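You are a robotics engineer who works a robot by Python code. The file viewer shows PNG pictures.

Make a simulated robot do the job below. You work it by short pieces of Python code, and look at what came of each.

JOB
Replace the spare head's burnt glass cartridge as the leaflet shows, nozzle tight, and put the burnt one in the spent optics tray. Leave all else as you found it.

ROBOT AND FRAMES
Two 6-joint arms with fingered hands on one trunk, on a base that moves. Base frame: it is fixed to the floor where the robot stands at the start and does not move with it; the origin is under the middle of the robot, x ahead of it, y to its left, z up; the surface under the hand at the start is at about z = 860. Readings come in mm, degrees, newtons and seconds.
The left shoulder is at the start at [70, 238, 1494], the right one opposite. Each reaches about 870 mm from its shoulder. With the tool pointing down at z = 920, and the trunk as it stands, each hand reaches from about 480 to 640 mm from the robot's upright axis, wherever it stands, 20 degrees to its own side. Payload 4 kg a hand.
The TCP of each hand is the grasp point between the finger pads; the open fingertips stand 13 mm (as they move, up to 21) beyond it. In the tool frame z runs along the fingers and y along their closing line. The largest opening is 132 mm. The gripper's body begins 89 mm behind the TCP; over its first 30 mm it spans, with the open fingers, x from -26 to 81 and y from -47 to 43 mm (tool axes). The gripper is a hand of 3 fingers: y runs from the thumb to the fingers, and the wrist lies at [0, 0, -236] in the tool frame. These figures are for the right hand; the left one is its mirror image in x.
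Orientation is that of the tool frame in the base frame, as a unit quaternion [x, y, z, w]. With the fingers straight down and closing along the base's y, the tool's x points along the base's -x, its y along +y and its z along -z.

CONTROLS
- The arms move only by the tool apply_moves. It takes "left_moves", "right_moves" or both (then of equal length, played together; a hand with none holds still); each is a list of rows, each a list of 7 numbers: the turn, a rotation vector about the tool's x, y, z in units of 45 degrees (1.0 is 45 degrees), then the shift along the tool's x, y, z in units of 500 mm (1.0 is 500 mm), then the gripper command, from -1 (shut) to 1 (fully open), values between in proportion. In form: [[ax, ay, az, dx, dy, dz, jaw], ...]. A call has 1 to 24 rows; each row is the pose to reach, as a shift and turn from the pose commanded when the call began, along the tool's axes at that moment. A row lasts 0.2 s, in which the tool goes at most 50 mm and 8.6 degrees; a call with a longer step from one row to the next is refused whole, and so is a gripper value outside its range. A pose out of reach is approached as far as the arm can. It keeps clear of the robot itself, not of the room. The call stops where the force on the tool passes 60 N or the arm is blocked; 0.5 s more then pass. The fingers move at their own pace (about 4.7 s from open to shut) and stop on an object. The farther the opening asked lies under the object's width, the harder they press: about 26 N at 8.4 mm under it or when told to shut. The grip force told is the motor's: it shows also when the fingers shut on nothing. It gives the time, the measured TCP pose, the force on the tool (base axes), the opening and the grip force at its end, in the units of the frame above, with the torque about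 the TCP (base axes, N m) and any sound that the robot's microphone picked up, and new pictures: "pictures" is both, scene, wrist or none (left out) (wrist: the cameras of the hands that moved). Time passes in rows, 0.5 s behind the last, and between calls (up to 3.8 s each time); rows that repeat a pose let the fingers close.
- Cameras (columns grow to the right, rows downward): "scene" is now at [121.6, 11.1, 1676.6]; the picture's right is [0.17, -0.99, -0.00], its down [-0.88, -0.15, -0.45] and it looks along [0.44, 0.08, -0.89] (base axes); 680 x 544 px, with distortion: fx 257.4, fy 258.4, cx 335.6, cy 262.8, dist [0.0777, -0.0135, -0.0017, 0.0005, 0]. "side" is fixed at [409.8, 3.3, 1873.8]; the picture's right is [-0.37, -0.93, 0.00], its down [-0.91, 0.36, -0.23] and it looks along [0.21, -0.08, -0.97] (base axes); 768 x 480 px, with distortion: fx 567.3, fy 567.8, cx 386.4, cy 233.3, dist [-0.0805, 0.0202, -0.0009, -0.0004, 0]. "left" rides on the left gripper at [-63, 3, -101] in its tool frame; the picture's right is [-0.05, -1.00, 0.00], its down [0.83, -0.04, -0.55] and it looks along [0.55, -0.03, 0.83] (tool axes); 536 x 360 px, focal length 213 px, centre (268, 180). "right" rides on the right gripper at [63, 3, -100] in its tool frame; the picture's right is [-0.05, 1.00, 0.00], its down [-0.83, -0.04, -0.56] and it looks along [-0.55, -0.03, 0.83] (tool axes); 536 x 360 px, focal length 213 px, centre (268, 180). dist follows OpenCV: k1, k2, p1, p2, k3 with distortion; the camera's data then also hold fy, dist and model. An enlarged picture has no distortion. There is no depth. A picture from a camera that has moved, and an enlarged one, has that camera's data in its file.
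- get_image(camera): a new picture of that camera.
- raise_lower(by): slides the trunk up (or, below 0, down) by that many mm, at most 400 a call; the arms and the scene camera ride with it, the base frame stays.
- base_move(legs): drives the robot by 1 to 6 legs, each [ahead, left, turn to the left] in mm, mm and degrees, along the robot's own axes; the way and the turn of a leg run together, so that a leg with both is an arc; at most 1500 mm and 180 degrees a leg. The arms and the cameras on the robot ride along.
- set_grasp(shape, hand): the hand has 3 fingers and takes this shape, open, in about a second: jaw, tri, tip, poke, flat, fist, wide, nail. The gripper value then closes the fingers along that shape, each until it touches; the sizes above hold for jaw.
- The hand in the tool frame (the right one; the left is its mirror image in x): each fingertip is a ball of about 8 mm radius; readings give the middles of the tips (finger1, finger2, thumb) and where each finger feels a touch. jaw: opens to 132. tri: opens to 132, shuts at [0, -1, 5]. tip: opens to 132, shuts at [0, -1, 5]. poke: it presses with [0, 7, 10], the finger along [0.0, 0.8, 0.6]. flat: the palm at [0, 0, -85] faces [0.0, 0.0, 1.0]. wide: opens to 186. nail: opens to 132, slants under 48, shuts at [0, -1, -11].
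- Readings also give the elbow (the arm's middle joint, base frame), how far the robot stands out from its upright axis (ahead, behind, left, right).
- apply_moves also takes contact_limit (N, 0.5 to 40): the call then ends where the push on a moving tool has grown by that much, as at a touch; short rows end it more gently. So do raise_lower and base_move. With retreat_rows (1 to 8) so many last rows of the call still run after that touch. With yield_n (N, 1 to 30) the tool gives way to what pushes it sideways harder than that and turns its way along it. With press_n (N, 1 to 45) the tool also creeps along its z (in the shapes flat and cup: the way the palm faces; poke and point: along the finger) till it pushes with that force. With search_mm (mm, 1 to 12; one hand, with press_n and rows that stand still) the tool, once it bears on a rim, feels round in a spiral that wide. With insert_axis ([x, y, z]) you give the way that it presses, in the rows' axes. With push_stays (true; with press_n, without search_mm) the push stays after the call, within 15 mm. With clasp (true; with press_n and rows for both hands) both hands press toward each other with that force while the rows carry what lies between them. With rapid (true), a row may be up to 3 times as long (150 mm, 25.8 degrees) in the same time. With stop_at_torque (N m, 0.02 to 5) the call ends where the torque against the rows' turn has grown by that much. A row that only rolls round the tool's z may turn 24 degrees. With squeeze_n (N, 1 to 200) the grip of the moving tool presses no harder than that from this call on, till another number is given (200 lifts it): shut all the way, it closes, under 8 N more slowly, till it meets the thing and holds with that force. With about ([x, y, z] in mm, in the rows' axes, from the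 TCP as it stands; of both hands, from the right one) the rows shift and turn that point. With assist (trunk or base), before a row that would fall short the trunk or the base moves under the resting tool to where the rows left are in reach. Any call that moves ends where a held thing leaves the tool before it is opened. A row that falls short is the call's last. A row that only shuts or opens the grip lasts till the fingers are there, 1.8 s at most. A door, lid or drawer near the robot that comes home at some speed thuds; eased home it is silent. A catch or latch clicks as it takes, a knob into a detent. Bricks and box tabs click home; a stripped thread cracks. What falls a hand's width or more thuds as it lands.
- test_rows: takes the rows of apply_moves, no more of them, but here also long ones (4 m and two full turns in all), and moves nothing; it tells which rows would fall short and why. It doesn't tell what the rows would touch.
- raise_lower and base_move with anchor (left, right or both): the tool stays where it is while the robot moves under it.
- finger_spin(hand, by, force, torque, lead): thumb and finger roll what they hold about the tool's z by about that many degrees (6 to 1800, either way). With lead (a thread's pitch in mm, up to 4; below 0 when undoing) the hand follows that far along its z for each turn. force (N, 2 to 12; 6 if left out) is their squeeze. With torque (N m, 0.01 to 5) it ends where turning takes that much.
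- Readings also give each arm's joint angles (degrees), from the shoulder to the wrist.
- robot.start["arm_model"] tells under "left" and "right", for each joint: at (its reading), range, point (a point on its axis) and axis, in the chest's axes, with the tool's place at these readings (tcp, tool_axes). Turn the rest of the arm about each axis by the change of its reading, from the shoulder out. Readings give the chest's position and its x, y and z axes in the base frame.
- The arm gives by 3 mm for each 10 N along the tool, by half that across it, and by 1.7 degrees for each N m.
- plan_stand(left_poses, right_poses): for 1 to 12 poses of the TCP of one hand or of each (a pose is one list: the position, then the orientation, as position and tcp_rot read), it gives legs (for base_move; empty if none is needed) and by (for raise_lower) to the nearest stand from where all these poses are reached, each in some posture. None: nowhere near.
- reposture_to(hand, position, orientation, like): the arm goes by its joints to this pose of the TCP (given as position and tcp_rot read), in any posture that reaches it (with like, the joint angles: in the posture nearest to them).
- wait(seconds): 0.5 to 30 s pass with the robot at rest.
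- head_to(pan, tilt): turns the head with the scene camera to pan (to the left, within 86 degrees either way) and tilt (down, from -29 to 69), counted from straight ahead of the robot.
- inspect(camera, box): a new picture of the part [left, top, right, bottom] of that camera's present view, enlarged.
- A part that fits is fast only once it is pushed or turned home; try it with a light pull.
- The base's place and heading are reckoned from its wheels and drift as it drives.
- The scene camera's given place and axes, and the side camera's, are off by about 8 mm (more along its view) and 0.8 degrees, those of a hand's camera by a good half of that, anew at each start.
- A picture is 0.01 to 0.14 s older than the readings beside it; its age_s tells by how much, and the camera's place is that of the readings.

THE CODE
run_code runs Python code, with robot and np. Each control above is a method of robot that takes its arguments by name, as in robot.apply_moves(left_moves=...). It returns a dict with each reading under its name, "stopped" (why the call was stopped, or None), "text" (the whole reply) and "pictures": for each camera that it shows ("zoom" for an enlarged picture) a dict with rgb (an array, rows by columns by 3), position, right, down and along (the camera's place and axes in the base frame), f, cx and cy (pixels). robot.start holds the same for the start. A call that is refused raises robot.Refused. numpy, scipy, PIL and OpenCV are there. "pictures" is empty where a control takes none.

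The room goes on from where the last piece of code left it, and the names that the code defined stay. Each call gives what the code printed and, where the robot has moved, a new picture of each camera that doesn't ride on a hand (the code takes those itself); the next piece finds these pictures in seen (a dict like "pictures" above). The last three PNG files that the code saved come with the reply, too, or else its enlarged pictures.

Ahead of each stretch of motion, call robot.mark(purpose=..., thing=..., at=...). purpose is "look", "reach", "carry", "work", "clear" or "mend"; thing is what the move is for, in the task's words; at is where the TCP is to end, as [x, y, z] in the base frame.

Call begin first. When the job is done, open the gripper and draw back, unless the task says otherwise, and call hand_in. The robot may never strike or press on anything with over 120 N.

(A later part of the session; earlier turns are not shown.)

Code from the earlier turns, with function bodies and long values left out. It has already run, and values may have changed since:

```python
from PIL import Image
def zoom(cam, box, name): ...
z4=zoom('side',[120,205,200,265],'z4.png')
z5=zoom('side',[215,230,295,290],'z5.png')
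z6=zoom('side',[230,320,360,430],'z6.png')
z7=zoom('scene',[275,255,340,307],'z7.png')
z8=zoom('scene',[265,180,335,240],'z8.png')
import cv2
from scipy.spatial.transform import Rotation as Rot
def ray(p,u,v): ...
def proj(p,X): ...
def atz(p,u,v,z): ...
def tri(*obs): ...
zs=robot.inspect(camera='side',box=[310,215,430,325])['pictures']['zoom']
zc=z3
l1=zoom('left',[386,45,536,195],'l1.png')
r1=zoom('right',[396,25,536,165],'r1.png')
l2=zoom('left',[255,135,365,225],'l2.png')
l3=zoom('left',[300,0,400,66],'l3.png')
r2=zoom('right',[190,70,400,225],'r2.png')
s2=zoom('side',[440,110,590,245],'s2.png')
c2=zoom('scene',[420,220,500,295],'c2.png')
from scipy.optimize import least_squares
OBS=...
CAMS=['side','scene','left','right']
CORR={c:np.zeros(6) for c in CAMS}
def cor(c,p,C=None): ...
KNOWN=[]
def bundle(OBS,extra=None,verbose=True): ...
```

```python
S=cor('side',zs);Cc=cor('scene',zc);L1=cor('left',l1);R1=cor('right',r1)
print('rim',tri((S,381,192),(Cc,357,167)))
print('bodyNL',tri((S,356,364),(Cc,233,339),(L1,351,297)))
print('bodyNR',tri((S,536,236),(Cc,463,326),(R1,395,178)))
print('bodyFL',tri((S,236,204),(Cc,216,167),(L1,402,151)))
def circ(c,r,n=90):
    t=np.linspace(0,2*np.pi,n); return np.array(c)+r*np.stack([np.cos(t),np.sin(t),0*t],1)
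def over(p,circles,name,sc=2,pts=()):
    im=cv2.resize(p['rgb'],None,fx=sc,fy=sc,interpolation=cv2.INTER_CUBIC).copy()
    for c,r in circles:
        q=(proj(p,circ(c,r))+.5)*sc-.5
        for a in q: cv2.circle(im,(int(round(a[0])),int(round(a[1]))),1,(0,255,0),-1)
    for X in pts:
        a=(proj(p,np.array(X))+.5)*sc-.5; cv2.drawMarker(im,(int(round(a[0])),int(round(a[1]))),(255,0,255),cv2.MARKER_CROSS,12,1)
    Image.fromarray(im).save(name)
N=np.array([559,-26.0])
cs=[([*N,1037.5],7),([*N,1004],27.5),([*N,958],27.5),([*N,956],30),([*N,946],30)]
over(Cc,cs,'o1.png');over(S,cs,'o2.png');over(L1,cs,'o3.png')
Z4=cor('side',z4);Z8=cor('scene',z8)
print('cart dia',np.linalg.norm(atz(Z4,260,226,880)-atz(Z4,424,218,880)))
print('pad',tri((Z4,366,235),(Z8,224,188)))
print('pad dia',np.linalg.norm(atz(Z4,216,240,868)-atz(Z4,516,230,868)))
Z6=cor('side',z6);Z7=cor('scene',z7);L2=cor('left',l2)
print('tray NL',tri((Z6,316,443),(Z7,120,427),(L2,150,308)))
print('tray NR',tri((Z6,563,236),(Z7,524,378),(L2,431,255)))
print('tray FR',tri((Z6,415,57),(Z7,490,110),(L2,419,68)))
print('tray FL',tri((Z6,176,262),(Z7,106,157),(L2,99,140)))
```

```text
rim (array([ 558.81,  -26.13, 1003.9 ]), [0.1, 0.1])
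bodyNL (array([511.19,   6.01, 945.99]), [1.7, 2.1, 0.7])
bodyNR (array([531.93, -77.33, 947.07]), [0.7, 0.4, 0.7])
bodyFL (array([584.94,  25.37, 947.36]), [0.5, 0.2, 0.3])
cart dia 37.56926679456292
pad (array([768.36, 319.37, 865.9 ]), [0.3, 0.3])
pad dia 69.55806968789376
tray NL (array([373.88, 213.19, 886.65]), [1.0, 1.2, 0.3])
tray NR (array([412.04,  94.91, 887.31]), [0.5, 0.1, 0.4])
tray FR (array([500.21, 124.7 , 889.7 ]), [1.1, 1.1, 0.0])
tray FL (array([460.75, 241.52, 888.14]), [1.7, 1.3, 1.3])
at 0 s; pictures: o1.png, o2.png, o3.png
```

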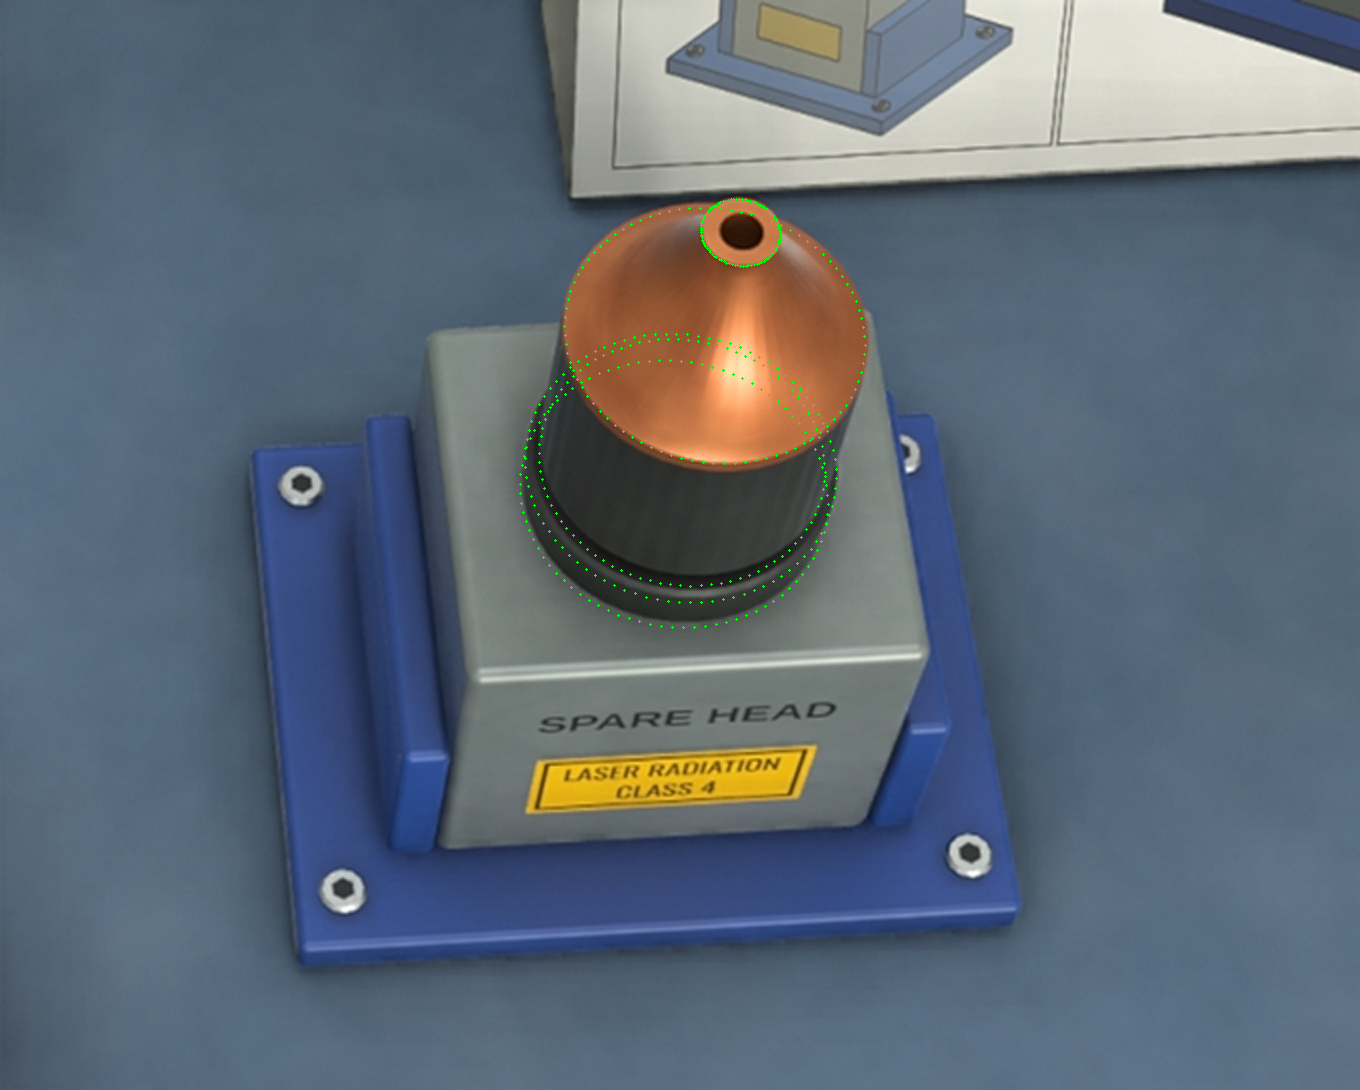

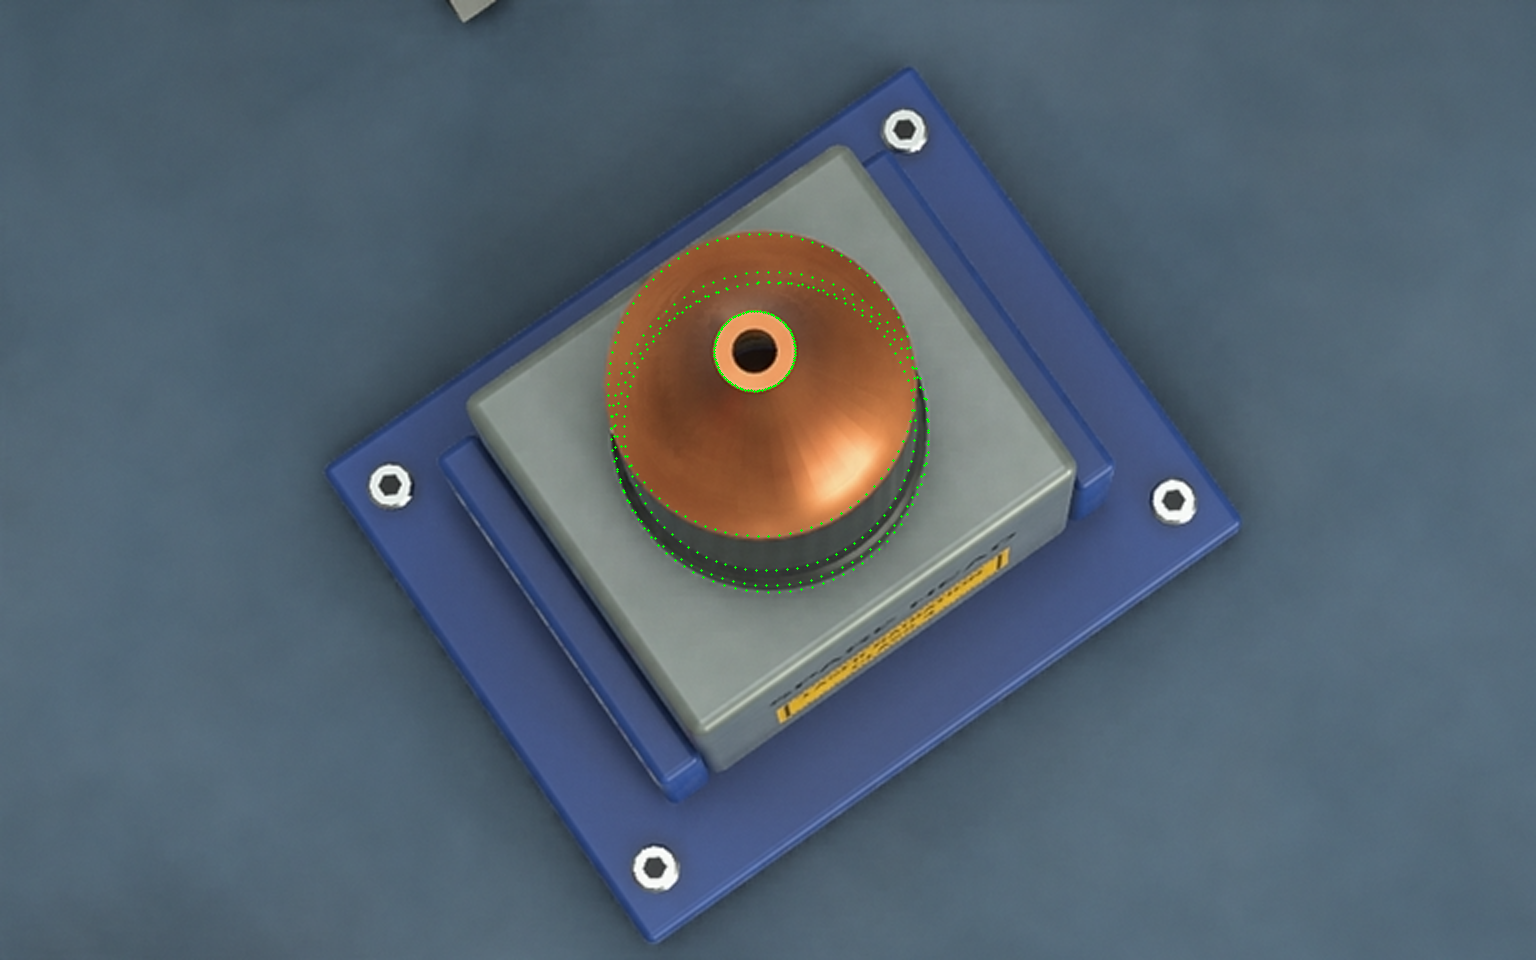

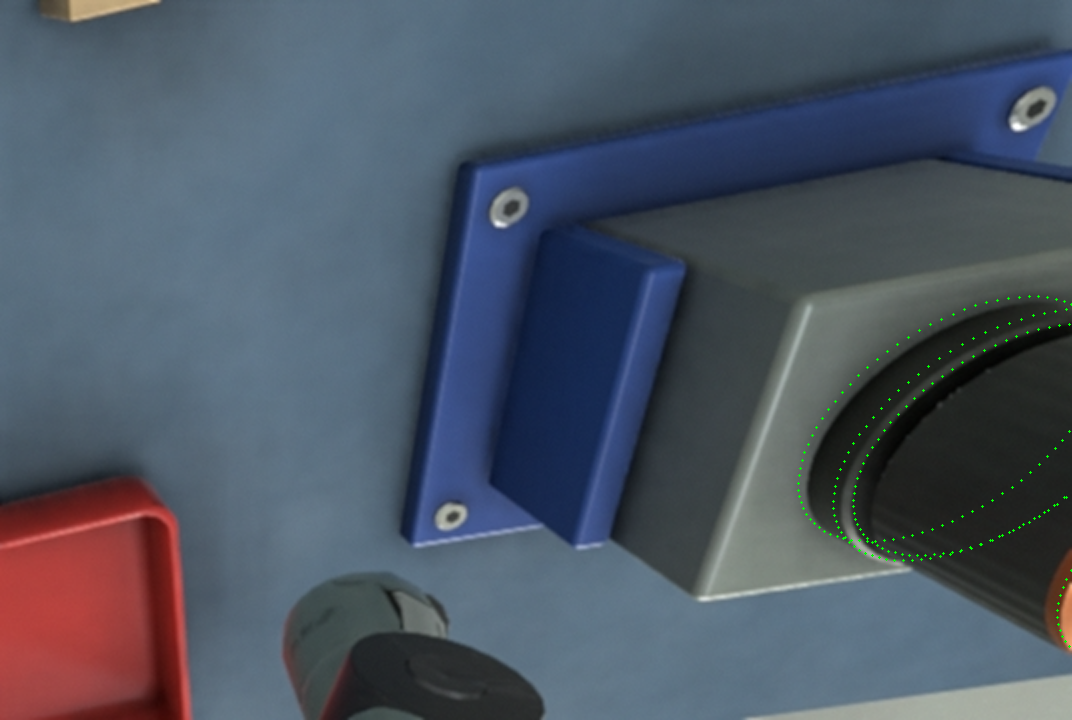

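```python
SD=cor('side',robot.start['pictures']['side']); SC=cor('scene',robot.start['pictures']['scene'])
print('edge',atz(SD,247,479,861),atz(SD,420,354,861),atz(SD,592,229,861),atz(SC,506,301,861),atz(SC,228,318,861))
for z in (200,300,400): print('base front',z,atz(SD,352,440,z),atz(SD,470,391,z),atz(SD,515,478,z))
print('leaflet foot',atz(SD,335,217,861),atz(SD,512,97,861))
print('leaflet top',tri((SD,262,93),(SC,368,143)))
print('other leaflet foot', atz(SC,221,227,861), atz(SD,74,361,861), 'top',tri((SC,193,136),(SD,0,310)))
LL=cor('left',robot.start['pictures']['left'])
print('key',atz(LL,211,22,863),atz(LL,158,62,863),atz(LL,171,85,863))
def Rdown(yaw):
    return Rot.from_euler('z',yaw,degrees=True)*Rot.from_quat([0,1,0,0])
def pose(p,yaw): return [float(a) for a in p]+[float(a) for a in Rdown(yaw).as_quat()]
r=robot.plan_stand(left_poses=[pose([559,-26,985],0),pose([559,-26,1050],0),pose([768,319,880],0),pose([437,168,880],0)],right_poses=[pose([559,-26,985],0),pose([559,-26,1060],0)])
print(r['text'])
r=robot.plan_stand(left_poses=[pose([559,-26,985],0),pose([559,-26,1030],0),pose([768,319,880],0)],right_poses=[pose([559,-26,985],0),pose([559,-26,1050],0)])
print(r['text'])
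r=robot.plan_stand(left_poses=[pose([768,319,880],0)])
print(r['text'])
l4=zoom('left',[150,190,450,360],'l4.png')
s4=zoom('side',[330,370,530,480],'s4.png')
```

```text
edge [303.26 300.93 861.  ] [392.86 -53.23 861.  ] [ 485.58 -435.72  861.  ] [ 495.91 -487.72  861.  ] [278.97 381.93 861.  ]
base front 200 [230.54 180.97 200.  ] [ 233.78 -183.07  200.  ] [ -34.89 -208.85  200.  ]
base front 300 [241.02 170.24 300.  ] [ 244.08 -172.12  300.  ] [  -8.59 -196.37  300.  ]
base front 400 [251.51 159.5  400.  ] [ 254.37 -161.17  400.  ] [  17.71 -183.88  400.  ]
leaflet foot [680.49   0.25 861.  ] [ 781.59 -404.81  861.  ]
leaflet top (array([ 819.14,   34.99, 1130.92]), [0.4, 0.4])
other leaflet foot [602.68 531.01 861.  ] [602.36 532.16 861.  ] top (array([ 611.3 ,  423.3 , 1242.84]), [19.7, 19.7])
key [645.46 317.44 863.  ] [600.23 389.08 863.  ] [573.49 377.85 863.  ]
legs: None
by: None
legs: None
by: None
legs: [[225.0, 0.0, 0.0]]
by: -200.0
l4.png (360, 536, 3) {'position': array([ 632.7,  251.3, 1172.2]), 'right': array([ 0.05, -1.  , -0.  ]), 'down': array([-0.83, -0.04,  0.56]), 'along': array([-0.55, -0.03, -0.83]), 'f': 381.3, 'cx': 210.8, 'cy': 38.4, 'age_s': 0.11}
s4.png (480, 768, 3) {'position': array([ 409.8,    3.3, 1873.8]), 'right': array([-0.37, -0.93,  0.  ]), 'down': array([-0.91,  0.36, -0.23]), 'along': array([ 0.21, -0.08, -0.97]), 'f': 2136.2, 'cx': 215.5, 'cy': -493.0, 'age_s': 0.109}
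at 0 s; pictures: scene, side, l4.png, s4.png
```

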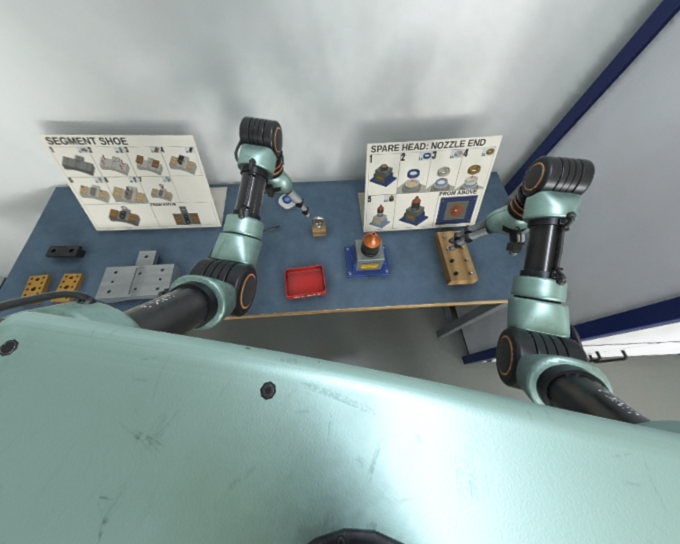

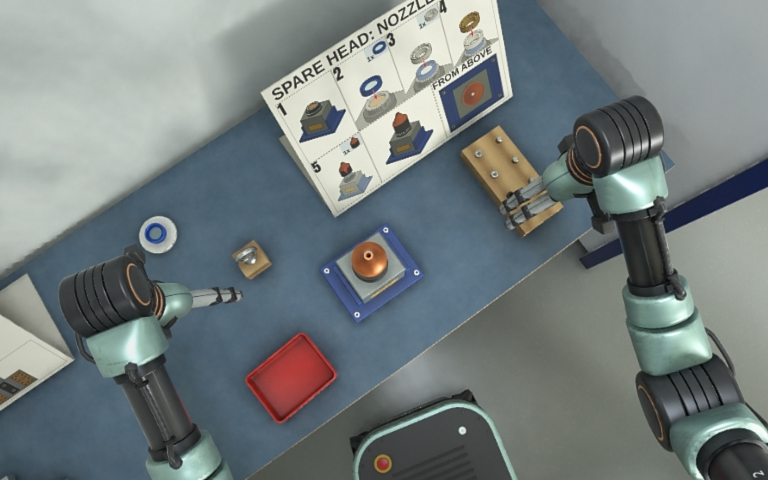

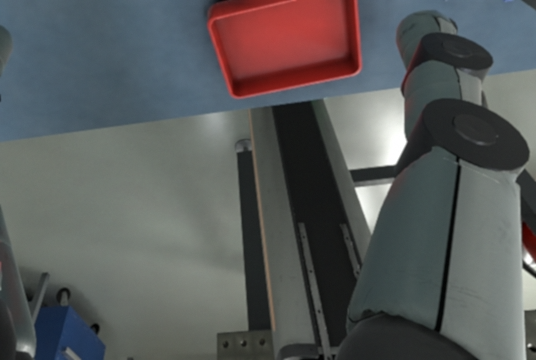

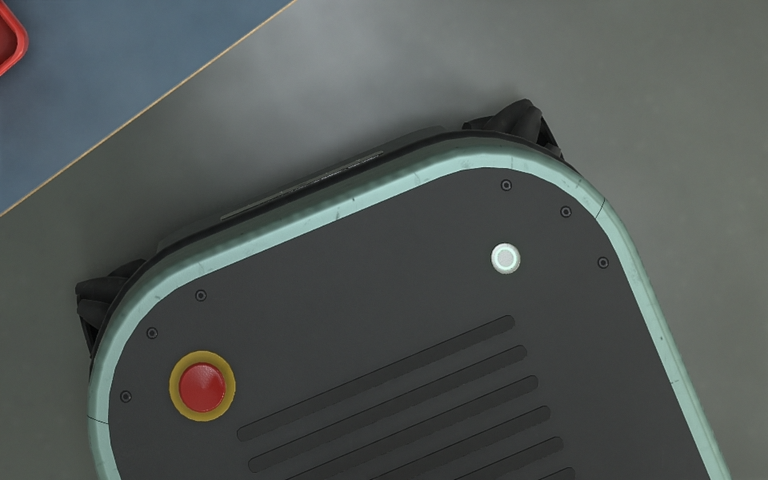

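```python
AM=robot.start['arm_model']
def fk(h,q,pts=False):
    m=AM[h]; T=np.eye(4); PP=[]
    for i in range(7):
        a=np.array(m['axis'][i]); p=np.array(m['point'][i]); PP.append(T[:3,:3]@p+T[:3,3])
        if np.linalg.norm(a)<.5: continue
        R=cv2.Rodrigues(a/np.linalg.norm(a)*np.radians(q[i]-m['at'][i]))[0]
        A=np.eye(4);A[:3,:3]=R;A[:3,3]=p-R@p;T=T@A
    p=T[:3,:3]@np.array(m['tcp'])+T[:3,3]; R=T[:3,:3]@np.array(m['tool_axes']).T
    return (p,R,PP) if pts else (p,R)
IDX=[0,1,3,4,5,6]
def ik(h,p,R,stand=(0,0,0,0),q0=None,lim=False):
    bx,by,hd,dz=stand
    Rb=Rot.from_euler('z',hd,degrees=True).as_matrix()
    Rc=Rb@np.array(robot.start['chest axes']).T
    c=np.array([bx,by,dz])+Rb@np.array(robot.start['chest position'])
    pc=Rc.T@(np.array(p)-c); Rl=Rc.T@R
    q=np.array(AM[h]['at'] if q0 is None else q0,float)
    def f(x):
        q[IDX]=x; a,b=fk(h,q)
        return np.r_[a-pc,300*cv2.Rodrigues(b@Rl.T)[0].ravel()]
    s=least_squares(f,q[IDX].copy(),method='lm',max_nfev=300)
    q[IDX]=s.x
    rg=np.array(AM[h]['range']); mar=np.minimum(q-rg[:,0],rg[:,1]-q)[IDX]
    return q.copy(),np.linalg.norm(s.fun),mar.min()
print(ik('right',robot.start['right_position'],Rdown(0).as_matrix()))
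for st in [(0,0,0),(100,60,0),(150,80,0),(180,100,0),(150,0,14),(180,20,14)]:
  print('STAND',st)
  for dz in (0,-100,-200):
    out=[]
    for h,p in [('right',[559,-26,985]),('right',[559,-26,1050]),('left',[559,-26,975]),('left',[559,-26,1030]),('left',[768,319,875]),('left',[437,168,875])]:
        q,e,m=ik(h,p,Rdown(0).as_matrix(),(*st,dz))
        out.append('%s e%.0f el%.0f w%.0f s%.0f'%(h[0],e,q[3],q[5],q[1]))
    print(dz,' | '.join(out))
```

```text
(array([  25.38,   11.29,    0.  ,   89.5 ,   11.24, -114.89,  -90.11]), np.float64(2.3437142008433856e-13), np.float64(0.10981864282233289))
STAND (0, 0, 0)
0 r e0 el52 w-87 s-23 | r e0 el64 w-99 s-26 | l e0 el37 w-80 s-26 | l e0 el51 w-91 s-29 | l e136 el11 w-52 s6 | l e0 el77 w-83 s-9
-100 r e0 el68 w-104 s-27 | r e0 el74 w-113 s-29 | l e0 el58 w-99 s-31 | l e0 el65 w-107 s-33 | l e97 el11 w-62 s6 | l e0 el97 w-100 s-13
-200 r e0 el76 w-117 s-30 | r e0 el78 w-125 s-31 | l e0 el68 w-113 s-34 | l e0 el70 w-119 s-35 | l e70 el11 w-72 s7 | l e0 el110 w-117 s-16
STAND (100, 60, 0)
0 r e0 el88 w-97 s-25 | r e0 el97 w-106 s-29 | l e0 el61 w-84 s-40 | l e0 el70 w-91 s-45 | l e60 el11 w-56 s2 | l e0 el92 w-79 s-22
-100 r e0 el101 w-111 s-32 | r e0 el106 w-119 s-35 | l e0 el76 w-96 s-49 | l e0 el81 w-101 s-54 | l e19 el11 w-68 s2 | l e0 el111 w-92 s-33
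-200 r e0 el108 w-124 s-37 | r e0 el109 w-133 s-38 | l e0 el84 w-106 s-58 | l e0 el86 w-113 s-60 | l e0 el34 w-90 s2 | l e0 el125 w-97 s-51
STAND (150, 80, 0)
0 r e0 el100 w-98 s-27 | r e0 el109 w-106 s-32 | l e0 el69 w-81 s-48 | l e0 el78 w-29 s-125 | l e25 el11 w-58 s0 | l e0 el98 w-74 s-29
-100 r e0 el113 w-110 s-36 | r e0 el118 w-117 s-42 | l e0 el83 w-87 s-62 | l e0 el88 w-87 s-72 | l e0 el41 w-84 s0 | l e0 el116 w-81 s-46
-200 r e0 el120 w-121 s-44 | r e0 el121 w-129 s-47 | l e0 el91 w-84 s-82 | l e5 el91 w-86 s-90 | l e0 el61 w-103 s0 | l e9 el130 w-62 s-90
STAND (180, 100, 0)
0 r e0 el107 w-98 s-26 | r e0 el116 w-106 s-32 | l e0 el71 w-24 s-127 | l e0 el79 w-78 s-63 | l e4 el11 w-58 s-2 | l e0 el99 w-69 s-34
-100 r e0 el120 w-110 s-36 | r e0 el125 w-117 s-44 | l e0 el85 w-76 s-73 | l e8 el88 w-69 s-90 | l e0 el56 w-90 s-2 | l e0 el118 w-69 s-58
-200 r e0 el127 w-120 s-47 | r e0 el129 w-127 s-50 | l e19 el87 w-78 s-90 | l e26 el87 w-88 s-90 | l e0 el72 w-107 s-2 | l e34 el130 w-62 s-90
STAND (150, 0, 14)
0 r e0 el105 w-98 s-25 | r e0 el114 w-107 s-31 | l e0 el69 w-25 s-129 | l e0 el78 w-81 s-60 | l e70 el11 w-55 s-6 | l e0 el94 w-77 s-26
-100 r e0 el117 w-111 s-35 | r e0 el123 w-118 s-41 | l e0 el83 w-81 s-68 | l e0 el88 w-65 s-94 | l e29 el11 w-67 s-7 | l e0 el113 w-87 s-39
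-200 r e0 el125 w-122 s-44 | r e0 el126 w-130 s-47 | l e10 el88 w-77 s-90 | l e17 el88 w-87 s-90 | l e0 el15 w-81 s-7 | l e0 el126 w-84 s-65
STAND (180, 20, 14)
0 r e0 el111 w-98 s-26 | r e0 el120 w-106 s-33 | l e0 el72 w-73 s-57 | l e0 el81 w-72 s-69 | l e47 el11 w-56 s-7 | l e0 el97 w-74 s-30
-100 r e0 el124 w-109 s-38 | r e0 el130 w-114 s-47 | l e2 el86 w-58 s-90 | l e23 el85 w-70 s-90 | l e5 el11 w-69 s-8 | l e0 el116 w-79 s-48
-200 r e0 el132 w-116 s-51 | r e0 el134 w-123 s-56 | l e34 el84 w-79 s-90 | l e42 el84 w-90 s-90 | l e0 el47 w-96 s-9 | l e13 el129 w-62 s-90
at 0 s; pictures: none, as the robot has not moved
```

```python
import itertools,time
TG=[[559,-26,975],[559,-26,1050],[768,319,872],[437,168,875],[540,130,875],[520,250,875]]
def score(st):
    out=[];ms=[]
    for p in TG:
        q,e,m=ik('left',p,Rdown(st[2]).as_matrix(),st)
        mm=min(q[1]+23,q[5]+115,(q[3]-22)/2) if e<1 else -e-10
        ms.append(mm); out.append('s%.0f/%.0f el%.0f w%.0f'%(q[0],q[1],q[3],q[5]))
    return min(ms),out
t0=time.time();res=[]
for st in itertools.product((120,150,180,210,240),(-180,-150,-120,-90,-60,-30),(-20,-10,0,14),(0,-40,-80,-120)):
    s,o=score(st);res.append((s,st,o))
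res.sort(key=lambda a:-a[0])
for r in res[:25]: print(round(r[0],1),r[1],' | '.join(r[2]))
print(time.time()-t0)
for r in [r for r in res if r[1][3]==0][:8]: print(round(r[0],1),r[1],' | '.join(r[2]))
print('screen foot',atz(SD,582,262,30),atz(SD,765,180,30),atz(SC,464,360,30),atz(SC,678,310,30))
print('screen corner',tri((SD,582,262),(SC,464,360)))
c5=zoom('scene',[400,0,680,420],'c5.png')
```

```text
4.3 (240, -180, -20, 0) s-31/7 el128 w-97 | s-29/10 el140 w-111 | s-120/135 el39 w-35 | s-62/41 el110 w-45 | s-44/38 el107 w-60 | s-57/58 el97 w-37
2.8 (240, -150, -20, 0) s-29/-4 el127 w-98 | s-26/-6 el139 w-112 | s-114/136 el48 w29 | s-60/35 el112 w-50 | s-41/31 el109 w-65 | s-55/54 el101 w-42
2.2 (240, -180, -10, 0) s-23/-10 el123 w-99 | s-21/-14 el134 w-113 | s28/34 el26 w-63 | s-51/36 el110 w-57 | s-31/27 el105 w-73 | s-40/49 el97 w-54
2.2 (240, -120, -20, 0) s-27/-14 el125 w-97 | s-25/-21 el137 w-109 | s1/42 el54 w-66 | s-57/28 el114 w-55 | s-39/25 el110 w-70 | s-52/49 el104 w-48
1.7 (180, -90, -20, 0) s-15/-13 el116 w-100 | s-12/-17 el127 w-113 | s20/36 el37 w-66 | s-46/24 el113 w-65 | s-26/20 el104 w-77 | s-39/43 el101 w-59
1.7 (210, -120, -20, 0) s-22/-9 el122 w-100 | s-19/-13 el133 w-113 | s11/40 el44 w-66 | s-53/30 el113 w-58 | s-34/26 el107 w-72 | s-47/49 el101 w-51
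0.7 (150, -60, -20, 0) s-8/-15 el109 w-100 | s-5/-20 el119 w-113 | s31/32 el23 w-63 | s-39/19 el111 w-72 | s-19/15 el100 w-81 | s-31/37 el100 w-66
0.4 (210, -150, -20, 0) s-23/-0 el123 w-100 | s-20/-0 el135 w-115 | s15/41 el35 w-63 | s-56/37 el111 w-53 | s-36/32 el106 w-68 | s-50/53 el98 w-45
-0.6 (180, -120, -20, 0) s-16/-5 el118 w-101 | s-13/-7 el129 w-116 | s25/38 el26 w-62 | s-48/32 el111 w-61 | s-29/26 el104 w-74 | s-42/48 el98 w-54
-1.6 (210, -90, -20, 0) s-20/-17 el119 w-98 | s-18/-25 el131 w-109 | s9/38 el50 w-68 | s-50/23 el114 w-63 | s-31/19 el108 w-75 | s-45/44 el104 w-56
-2.7 (210, -150, -10, -40) s-16/-18 el124 w-106 | s-11/-25 el133 w-118 | s25/34 el40 w-73 | s-48/37 el119 w-67 | s-26/24 el111 w-83 | s-38/52 el105 w-62
-3.0 (120, -30, -20, -40) s0/-19 el107 w-106 | s5/-23 el116 w-118 | s32/31 el33 w-71 | s-34/17 el117 w-82 | s-14/12 el104 w-90 | s-27/38 el105 w-76
-3.2 (240, -120, -20, -40) s-27/-17 el132 w-103 | s-22/-26 el142 w-115 | s-98/132 el65 w20 | s-63/35 el123 w-57 | s-42/31 el118 w-73 | s-62/64 el112 w-42
-3.3 (180, -60, -20, 0) s-13/-20 el113 w-99 | s-11/-26 el124 w-110 | s17/34 el43 w-68 | s-44/17 el114 w-69 | s-24/14 el104 w-80 | s-37/38 el103 w-64
-3.6 (150, -30, -20, 0) s-6/-21 el106 w-99 | s-4/-27 el116 w-110 | s27/30 el33 w-66 | s-37/12 el112 w-75 | s-18/9 el100 w-82 | s-29/32 el101 w-70
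-4.1 (240, -180, -20, -40) s-30/8 el135 w-104 | s-26/13 el146 w-119 | s-1/51 el53 w-66 | s-71/53 el119 w-43 | s-49/48 el115 w-60 | s-75/80 el105 w-23
-4.1 (150, -60, -20, -40) s-7/-18 el115 w-107 | s-2/-22 el124 w-119 | s21/36 el44 w-73 | s-42/24 el120 w-76 | s-21/18 el109 w-87 | s-36/46 el108 w-67
-4.4 (210, -180, -20, 0) s-26/9 el124 w-98 | s-23/14 el136 w-112 | s28/42 el13 w-58 | s-58/43 el109 w-47 | s-39/38 el104 w-63 | s-52/57 el95 w-41
-4.4 (240, -150, -10, 0) s-23/-19 el121 w-97 | s-21/-27 el133 w-108 | s21/33 el38 w-67 | s-49/29 el112 w-62 | s-29/20 el106 w-76 | s-39/44 el100 w-59
-4.6 (210, -180, -20, -40) s-25/12 el131 w-105 | s-20/17 el142 w-120 | s-111/133 el42 w-36 | s-67/56 el117 w-44 | s-44/47 el112 w-63 | s-88/103 el103 w-12
-4.8 (180, -180, -20, -40) s-19/14 el127 w-106 | s-14/20 el137 w-120 | s27/44 el22 w-65 | s-62/58 el116 w-46 | s-38/46 el109 w-66 | s-59/73 el100 w-35
-5.1 (180, -90, -20, -40) s-14/-15 el122 w-107 | s-9/-20 el131 w-120 | s13/40 el52 w-73 | s-50/31 el121 w-68 | s-29/24 el112 w-82 | s-46/54 el109 w-57
-5.2 (240, -180, -10, -40) s-22/-12 el129 w-106 | s-17/-17 el140 w-120 | s19/38 el46 w-73 | s-57/46 el119 w-57 | s-34/32 el113 w-76 | s-48/61 el105 w-50
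-5.7 (180, -150, -10, -40) s-10/-15 el119 w-108 | s-5/-19 el128 w-121 | s45/31 el11 w-62 | s-42/36 el117 w-70 | s-20/23 el107 w-85 | s-31/49 el101 w-66
-6.0 (210, -120, -20, -40) s-21/-11 el128 w-107 | s-15/-16 el138 w-121 | s4/45 el57 w-71 | s-58/38 el122 w-60 | s-37/31 el115 w-76 | s-56/63 el109 w-46
26.314996242523193
4.3 (240, -180, -20, 0) s-31/7 el128 w-97 | s-29/10 el140 w-111 | s-120/135 el39 w-35 | s-62/41 el110 w-45 | s-44/38 el107 w-60 | s-57/58 el97 w-37
2.8 (240, -150, -20, 0) s-29/-4 el127 w-98 | s-26/-6 el139 w-112 | s-114/136 el48 w29 | s-60/35 el112 w-50 | s-41/31 el109 w-65 | s-55/54 el101 w-42
2.2 (240, -180, -10, 0) s-23/-10 el123 w-99 | s-21/-14 el134 w-113 | s28/34 el26 w-63 | s-51/36 el110 w-57 | s-31/27 el105 w-73 | s-40/49 el97 w-54
2.2 (240, -120, -20, 0) s-27/-14 el125 w-97 | s-25/-21 el137 w-109 | s1/42 el54 w-66 | s-57/28 el114 w-55 | s-39/25 el110 w-70 | s-52/49 el104 w-48
1.7 (180, -90, -20, 0) s-15/-13 el116 w-100 | s-12/-17 el127 w-113 | s20/36 el37 w-66 | s-46/24 el113 w-65 | s-26/20 el104 w-77 | s-39/43 el101 w-59
1.7 (210, -120, -20, 0) s-22/-9 el122 w-100 | s-19/-13 el133 w-113 | s11/40 el44 w-66 | s-53/30 el113 w-58 | s-34/26 el107 w-72 | s-47/49 el101 w-51
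0.7 (150, -60, -20, 0) s-8/-15 el109 w-100 | s-5/-20 el119 w-113 | s31/32 el23 w-63 | s-39/19 el111 w-72 | s-19/15 el100 w-81 | s-31/37 el100 w-66
0.4 (210, -150, -20, 0) s-23/-0 el123 w-100 | s-20/-0 el135 w-115 | s15/41 el35 w-63 | s-56/37 el111 w-53 | s-36/32 el106 w-68 | s-50/53 el98 w-45
screen foot [ 460.77 -711.59   30.  ] [  481.53 -1452.76    30.  ] [ 453.13 -716.5    30.  ] [ 1008.56 -1990.06    30.  ]
screen corner (array([ 460.76, -728.07,   -3.88]), [3.4, 3.4])
c5.png (545, 680, 3) {'position': array([ 121.6,   11.1, 1676.6]), 'right': array([ 0.17, -0.99, -0.  ]), 'down': array([-0.88, -0.15, -0.45]), 'along': array([ 0.44,  0.08, -0.89]), 'f': 352.8, 'cx': 226.8, 'cy': 336.1, 'age_s': 0.13}
at 0 s; pictures: c5.png
```

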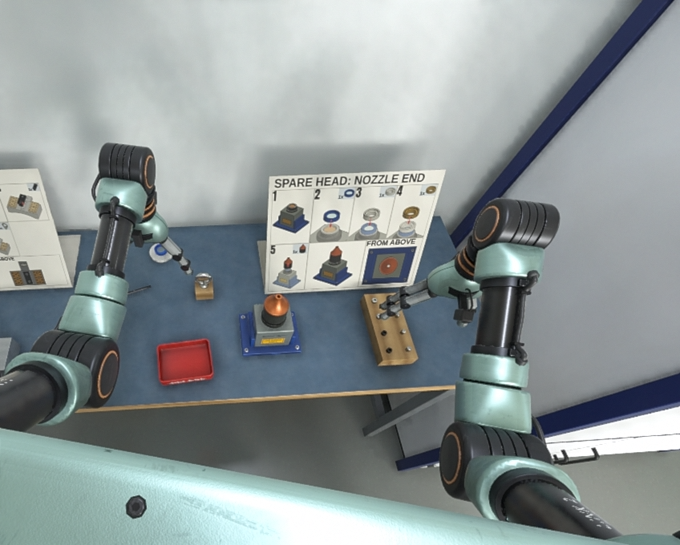

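```python
TG=[([559,-26,975],0),([559,-26,1045],0),([768,319,872],-150),([450,160,875],0),([555,130,872],0),([540,290,885],0)]
def score(st):
    out=[];ms=[]
    for i,(p,dz) in enumerate(TG):
        q,e,m=ik('left',p,Rdown(st[2]).as_matrix(),(*st,dz),q0=[20,20,0,60,20,-80,90] if i==2 else None)
        mm=min((q[1]+23)/2,q[5]+115,(q[3]-22)/4) if e<1 else -e-10
        ms.append(mm); out.append('s%.0f/%.0f el%.0f w%.0f'%(q[0],q[1],q[3],q[5]))
    return min(ms),out
res=[]
for st in itertools.product((100,120,140,160,180,200),(-180,-160,-140,-120,-100,-80),(-10,-5,0)):
    s,o=score(st);res.append((s,st,o))
res.sort(key=lambda a:-a[0])
for r in res[:12]: print(round(r[0],1),r[1],' | '.join(r[2]))
print()
for r in [r for r in res if r[1][2]==0][:6]: print(round(r[0],1),r[1],' | '.join(r[2]))
# the screen's plane
C5=cor('scene',c5)
print(atz(C5,398,466,0),atz(C5,680,390,0),atz(C5,455,243,0),atz(C5,455,243,860))
for uv in [(600,412),(680,390),(560,120),(668,0),(455,243)]:
    o,d=ray(C5,*uv); print(uv,[np.round(o+d*(y-o[1])/d[1]) for y in(-600,-720)])
for uv in [(582,262),(765,180)]:
    o,d=ray(SD,*uv); print(uv,[np.round(o+d*(y-o[1])/d[1]) for y in(-600,-720)])
```

```text
2.7 (120, -120, -10) s0/-13 el101 w-101 | s3/-17 el111 w-112 | s45/31 el33 w-84 | s-24/20 el102 w-78 | s-4/13 el86 w-82 | s-11/37 el82 w-73
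2.5 (200, -180, -5) s-13/-14 el114 w-100 | s-10/-18 el124 w-112 | s32/35 el53 w-90 | s-35/28 el106 w-70 | s-15/19 el95 w-80 | s-97/136 el85 w5
2.2 (200, -160, -10) s-15/-12 el116 w-100 | s-13/-16 el127 w-113 | s21/42 el62 w-90 | s-40/30 el109 w-67 | s-20/21 el98 w-78 | s-29/49 el90 w-60
2.1 (160, -140, -10) s-8/-13 el109 w-101 | s-5/-17 el119 w-113 | s32/36 el51 w-89 | s-32/25 el106 w-73 | s-12/17 el93 w-81 | s-97/137 el86 w5
2.0 (140, -120, -10) s-3/-15 el104 w-100 | s-1/-19 el114 w-112 | s37/33 el46 w-88 | s-28/20 el105 w-76 | s-8/13 el90 w-82 | s-15/39 el85 w-71
1.9 (160, -160, -5) s-5/-15 el106 w-100 | s-3/-19 el116 w-112 | s43/30 el38 w-85 | s-27/23 el104 w-76 | s-7/14 el89 w-82 | s-11/38 el82 w-72
1.8 (180, -140, -10) s-11/-15 el112 w-100 | s-9/-19 el122 w-112 | s26/39 el59 w-90 | s-35/25 el108 w-71 | s-16/17 el96 w-80 | s-97/135 el89 w6
1.8 (180, -180, -5) s-9/-12 el111 w-101 | s-6/-16 el121 w-113 | s38/33 el44 w-87 | s-31/28 el105 w-72 | s-11/18 el92 w-81 | s-16/42 el82 w-69
1.5 (140, -140, -10) s-4/-11 el106 w-101 | s-1/-14 el116 w-114 | s39/34 el41 w-86 | s-28/24 el104 w-75 | s-8/17 el90 w-81 | s-15/41 el83 w-69
1.3 (160, -180, -5) s-6/-11 el107 w-102 | s-3/-14 el117 w-114 | s47/31 el31 w-82 | s-27/27 el102 w-74 | s-8/17 el88 w-81 | s-11/40 el79 w-71
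1.1 (180, -160, -10) s-12/-10 el113 w-101 | s-9/-13 el124 w-114 | s27/40 el55 w-89 | s-37/29 el107 w-69 | s-16/21 el95 w-79 | s-25/47 el87 w-63
1.1 (120, -100, -10) s1/-17 el99 w-100 | s3/-21 el109 w-111 | s43/30 el39 w-86 | s-23/16 el103 w-79 | s-4/10 el87 w-83 | s-11/35 el84 w-74

-0.4 (180, -180, 0) s-7/-19 el107 w-99 | s-4/-24 el117 w-110 | s47/26 el33 w-84 | s-25/22 el103 w-77 | s-6/12 el89 w-83 | s-7/35 el80 w-74
-1.6 (200, -180, 0) s-11/-20 el110 w-99 | s-8/-26 el120 w-109 | s40/28 el45 w-89 | s-29/23 el105 w-75 | s-10/12 el92 w-82 | s-12/37 el83 w-73
-1.8 (160, -160, 0) s-3/-21 el102 w-98 | s-1/-27 el112 w-109 | s54/23 el23 w-79 | s-22/17 el102 w-80 | s-3/8 el86 w-83 | s-4/31 el79 w-77
-3.1 (180, -160, 0) s-7/-23 el106 w-98 | s-5/-29 el116 w-107 | s44/25 el40 w-87 | s-25/18 el104 w-78 | s-6/9 el89 w-83 | s-8/33 el82 w-76
-4.1 (160, -140, 0) s-3/-25 el101 w-97 | s-2/-31 el111 w-106 | s49/22 el32 w-84 | s-21/13 el102 w-81 | s-3/5 el86 w-84 | s-4/29 el81 w-78
-4.6 (200, -160, 0) s-11/-25 el109 w-97 | s-9/-32 el119 w-106 | s37/26 el50 w-90 | s-29/19 el106 w-77 | s-10/9 el93 w-83 | s-12/35 el86 w-74
[ 457.4  -728.74    0.  ] [ 1079.69 -2149.18     0.  ] [ 1865.2  -1136.34     0.  ] [ 972.19 -545.71  860.  ]
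(600, 412) [array([ 394., -600., 1081.]), array([ 447., -720.,  964.])]
(680, 390) [array([ 394., -600., 1201.]), array([ 447., -720., 1108.])]
(560, 120) [array([1054., -600., 1192.]), array([1235., -720., 1097.])]
(668, 0) [array([1041., -600., 1408.]), array([1220., -720., 1355.])]
(455, 243) [array([1054., -600.,  781.]), array([1236., -720.,  606.])]
(582, 262) [array([ 452., -600.,  320.]), array([ 461., -720.,    8.])]
(765, 180) [array([ 438., -600., 1115.]), array([ 444., -720.,  962.])]
at 0 s; pictures: none, as the robot has not moved
```

```python
RR=cor('right',robot.start['pictures']['right'])
r5=zoom('right',[0,0,300,360],'r5.png'); R5=cor('right',r5)
# vertical posts: intersect the bearings in plan view
def bear(p,u,v):
    o,d=ray(p,u,v); return o[:2],d[:2]/np.linalg.norm(d[:2])
def isect(a,b):
    t=np.linalg.solve(np.stack([a[1],-b[1]],1),b[0]-a[0]); return a[0]+t[0]*a[1]
print('near post',isect(bear(RR,10,44),bear(C5,640,402)))
print('far post',isect(bear(RR,188,290),bear(C5,560,120)),isect(bear(RR,180,305),bear(C5,470,228)))
for st in [(158,-146,-10,0),(170,-132,-10,0)]:
    print(ik('left',robot.start['left_position'],Rdown(0).as_matrix(),st))
    Rb=Rot.from_euler('z',st[2],degrees=True)
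    print('right thumb',Rb.apply([530,-394,1092])+[st[0],st[1],0])
```

```text
r5.png (360, 536, 3) {'position': array([ 467.2, -305. , 1193.9]), 'right': array([0.05, 1.  , 0.  ]), 'down': array([ 0.83, -0.04,  0.56]), 'along': array([ 0.55, -0.03, -0.83]), 'f': 213.4, 'cx': 268.0, 'cy': 180.0, 'age_s': 0.109}
near post [ 453.96 -739.66]
far post [ 888.89 -490.74] [ 896.69 -500.8 ]
(array([-34.63,  89.99,   0.  , 113.98,  74.38, -59.21, 128.36]), np.float64(4.60696772615344), np.float64(30.020569118167913))
right thumb [ 611.53 -626.05 1092.  ]
(array([-35.53,  89.99,   0.  , 117.24,  71.97, -59.53, 132.28]), np.float64(6.050432270752036), np.float64(26.758756314820715))
right thumb [ 623.53 -612.05 1092.  ]
at 0 s; pictures: r5.png
```

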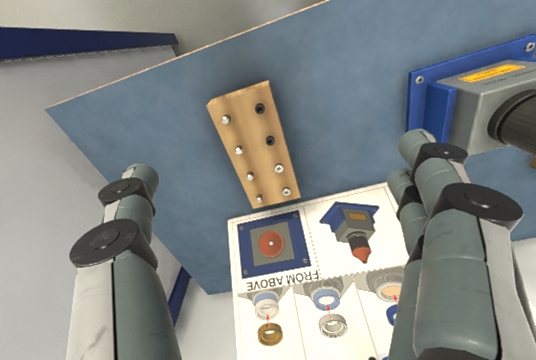

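```python
LAST=dict(robot.start)
CMD={'left':[np.array(robot.start['left_position'],float),0.0,132.0],'right':[np.array(robot.start['right_position'],float),0.0,132.0]}
def jaw(op): return float(np.clip(op/66-1,-1,1))
def mkrows(h,seq):
    p0,y0,_=CMD[h]; R0=Rdown(y0).inv(); rows=[]
    for p,y,op in seq:
        d=R0.apply(np.array(p,float)-p0)/500
        rows.append([0.0,0.0,float(-(y-y0)/45),*map(float,d),jaw(op)])
    return rows
def path(h,wps,n=None,step=30,dstep=8.0,op=None,blend=25,ease=True):
    """wps: list of (pos,yaw); corners rounded; eased start and end"""
    p0,y0,o0=CMD[h]; op=o0 if op is None else op
    W=[np.r_[p0,y0]]
    for w in wps:
        p,y=w; W.append(np.r_[np.array(p,float),W[-1][3] if y is None else y])
    pts=[W[0]]
    for i in range(1,len(W)-1):
        a,b,c=W[i-1],W[i],W[i+1]; la=np.linalg.norm((b-a)[:3]); lc=np.linalg.norm((c-b)[:3])
        bl=blend[i-1] if isinstance(blend,(list,tuple)) else blend
        A=b+(a-b)*min(.5,bl/max(la,1e-6)); B=b+(c-b)*min(.5,bl/max(lc,1e-6))
        for t in np.linspace(0,1,12): pts.append((1-t)**2*A+2*t*(1-t)*b+t*t*B)
    pts.append(W[-1]); pts=np.array(pts); d=np.diff(pts,axis=0)
    s=np.r_[0,np.cumsum(np.maximum(np.linalg.norm(d[:,:3],axis=1)/step,np.abs(d[:,3])/dstep)+1e-9)]
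    if n is None: n=int(np.ceil(s[-1]))+(2 if ease else 0)
    w=np.ones(n)
    if ease and n>=4: w[0]=w[-1]=.33; w[1]=w[-2]=.67
    u=np.cumsum(w)/w.sum()*s[-1]
    Q=np.stack([np.interp(u,s,pts[:,k]) for k in range(4)],1)
    return [(q[:3],q[3],op) for q in Q]
def yawof(q,near=0):
    M=(Rot.from_quat(q)*Rot.from_quat([0,1,0,0]).inv()).as_matrix(); y=np.degrees(np.arctan2(M[1,0],M[0,0]))
    return near+(y-near+180)%360-180
def show(r,h='left'):
    LAST.update({k:v for k,v in r.items() if k!='pictures'})
    q=r[h+'_tcp_rot']; z=Rot.from_quat(q).apply([0,0,1])
    print('t',r['time_s'],'stop',r['stopped'],'| pos',r[h+'_position'],'cmd',CMD[h][0],'yaw %.1f (%.1f)'%(yawof(q,CMD[h][1]),CMD[h][1]),'tilt',np.degrees(z[:2]))
    print('   F',r[h+'_contact_force'],'M',r[h+'_moment'],'open',r[h+'_opening'],'grip',r[h+'_finger_force'],'q',r[h+'_joint angles'])
    std=set(robot.start)|{'pictures'}
    ex={k:v for k,v in r.items() if k not in std and not k.startswith('right' if h=='left' else 'left')}
    print('   tips',r[h+'_fingertips'],ex)
def play(seq,h='left',**kw):
    r=robot.apply_moves(**{h+'_moves':mkrows(h,seq)},**kw)
    CMD[h]=[np.array(seq[-1][0],float),float(seq[-1][1]),seq[-1][2]]
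    show(r,h); return r
def test(seq,h='left'):
    print(robot.test_rows(**{h+'_moves':mkrows(h,seq)})['text'])
st=(160,-140,-10,0)
for y in (0,-220,-240,-260): print(y,ik('left',[559,-26,985],Rdown(y).as_matrix(),st,q0=[-8,-13,0,109,-13,-101,90+y]))
print(ik('left',[365,235,1055],Rdown(-240).as_matrix(),q0=[-8,0,0,109,0,-101,-150]))
print(ik('left',[365,270,1060],Rdown(-240).as_matrix(),q0=[-8,0,0,109,0,-101,-150]))
print(ik('right',[490,-240,1080],Rdown(0).as_matrix()))
for p in [[555,130,1040],[555,130,980],[545,205,1000],[545,205,940],[450,160,1000],[450,160,940],[520,290,950],[440,20,1040],[440,20,885],[650,150,1020],[700,250,1000],[768,319,960],[768,319,872]]:
    print(p,[ (np.round(a[0]),round(a[1])) for a in [ik('left',p,Rdown(0).as_matrix(),(*st[:3],dz),q0=[-5,20,0,90,20,-80,90]) for dz in (0,-130)]])
```

```text
0 (array([  -7.37,  -13.43,    0.  ,  110.65,  -13.66, -102.72,   95.19]), np.float64(2.2737367544323206e-13), np.float64(9.574386615200352))
-220 (array([  -7.37,  -13.45,    0.  ,  110.65,  -13.68, -102.71, -124.82]), np.float64(3.683874580478835e-13), np.float64(9.545437585857451))
-240 (array([  -7.38,  -13.45,    0.  ,  110.65,  -13.68, -102.71, -144.82]), np.float64(3.0212691549237007e-13), np.float64(9.547066918598397))
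-260 (array([  -7.38,  -13.45,    0.  ,  110.65,  -13.68, -102.71, -164.82]), np.float64(2.360884497795176e-13), np.float64(7.178379573481891))
(array([  -5.01,   -0.58,    0.  ,  122.68,   -0.65, -117.66, -150.35]), np.float64(4.556346636343676e-13), np.float64(-2.6637884711483935))
(array([  -4.93,   11.  ,    0.  ,  122.95,   12.36, -117.38, -143.29]), np.float64(2.0495186137532011e-13), np.float64(-2.3755778858128878))
(array([  17.8 ,    0.26,    0.  ,   99.68,    0.27, -117.48,  -89.96]), np.float64(1.3923737144427707e-13), np.float64(-2.4815062622403303))
[555, 130, 1040] [(array([ -13.,   33.,    0.,  122.,   33., -104.,  117.]), 0), (array([  -3.,   54.,    0.,  134.,   60., -112.,  137.]), 0)]
[555, 130, 980] [(array([-14.,  26.,   0., 113.,  25., -97., 110.]), 0), (array([  -9.,   44.,    0.,  130.,   46., -110.,  128.]), 0)]
[545, 205, 1000] [(array([-23.,  51.,   0., 114.,  46., -83., 119.]), 0), (array([-26.,  90.,   0., 127.,  74., -71., 140.]), 20)]
[545, 205, 940] [(array([-20.,  39.,   0., 104.,  36., -81., 109.]), 0), (array([-31.,  80.,   0., 123.,  64., -70., 135.]), 0)]
[450, 160, 1000] [(array([-40.,  51.,   0., 130.,  37., -79., 130.]), 0), (array([-37.,  90.,   0., 146.,  59., -74., 161.]), 33)]
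[450, 160, 940] [(array([-36.,  35.,   0., 119.,  28., -79., 116.]), 0), (array([-48.,  90.,   0., 140.,  49., -62., 161.]), 11)]
[520, 290, 950] [(array([-34.,  61.,   0., 102.,  55., -63., 112.]), 0), (array([-38.,  90.,   0., 112.,  74., -61., 127.]), 52)]
[440, 20, 1040] [(array([ -30.,  -17.,    0.,  138.,  -15., -107.,   87.]), 0), (array([ -15.,  -38.,    0.,  154.,  -47., -125.,   57.]), 0)]
[440, 20, 885] [(array([-29.,  -7.,   0., 110.,  -6., -81.,  97.]), 0), (array([ -31.,  -15.,    0.,  134.,  -13., -103.,   90.]), 0)]
[650, 150, 1020] [(array([   4.,   27.,    0.,  100.,   28., -103.,  105.]), 0), (array([  12.,   37.,    0.,  113.,   42., -120.,  116.]), 0)]
[700, 250, 1000] [(array([ 12.,  36.,   0.,  79.,  35., -93.,  94.]), 0), (array([  15.,   47.,    0.,   94.,   48., -108.,  103.]), 0)]
[768, 319, 960] [(array([ 37.,  32.,   0.,  33.,  26., -76.,  73.]), 0), (array([ 32.,  40.,   0.,  62.,  34., -99.,  82.]), 0)]
[768, 319, 872] [(array([ 43.,  28.,   0.,  11.,  24., -57.,  67.]), 29), (array([ 33.,  35.,   0.,  46.,  29., -85.,  77.]), 0)]
at 0 s; pictures: none, as the robot has not moved
```

```python
sl=path('left',[([470,252,1040],-115),([345,262,1034],-250)],n=18,op=96,blend=50)
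sr=path('right',[([490,-240,1060],0)],n=18)
print(robot.test_rows(left_moves=mkrows('left',sl),right_moves=mkrows('right',sr))['text'])
print(np.diff([s[1] for s in sl]))
```

```text
every row is in reach
left fingertips at the last pose, as now bent (base frame): [[270.0, 249.0, 1031.0], [279.0, 226.0, 1031.0], [414.0, 288.0, 1032.0]]
right fingertips at the last pose, as now bent (base frame): [[476.0, -166.0, 1057.0], [500.0, -166.0, 1057.0], [488.0, -315.0, 1058.0]]
[-10.47 -15.63 -15.63 -15.63 -15.62 -15.62 -15.62 -15.62 -15.62 -15.62
 -15.62 -15.63 -15.63 -15.63 -15.63 -10.47  -5.16]
at 0 s; pictures: scene, side
```

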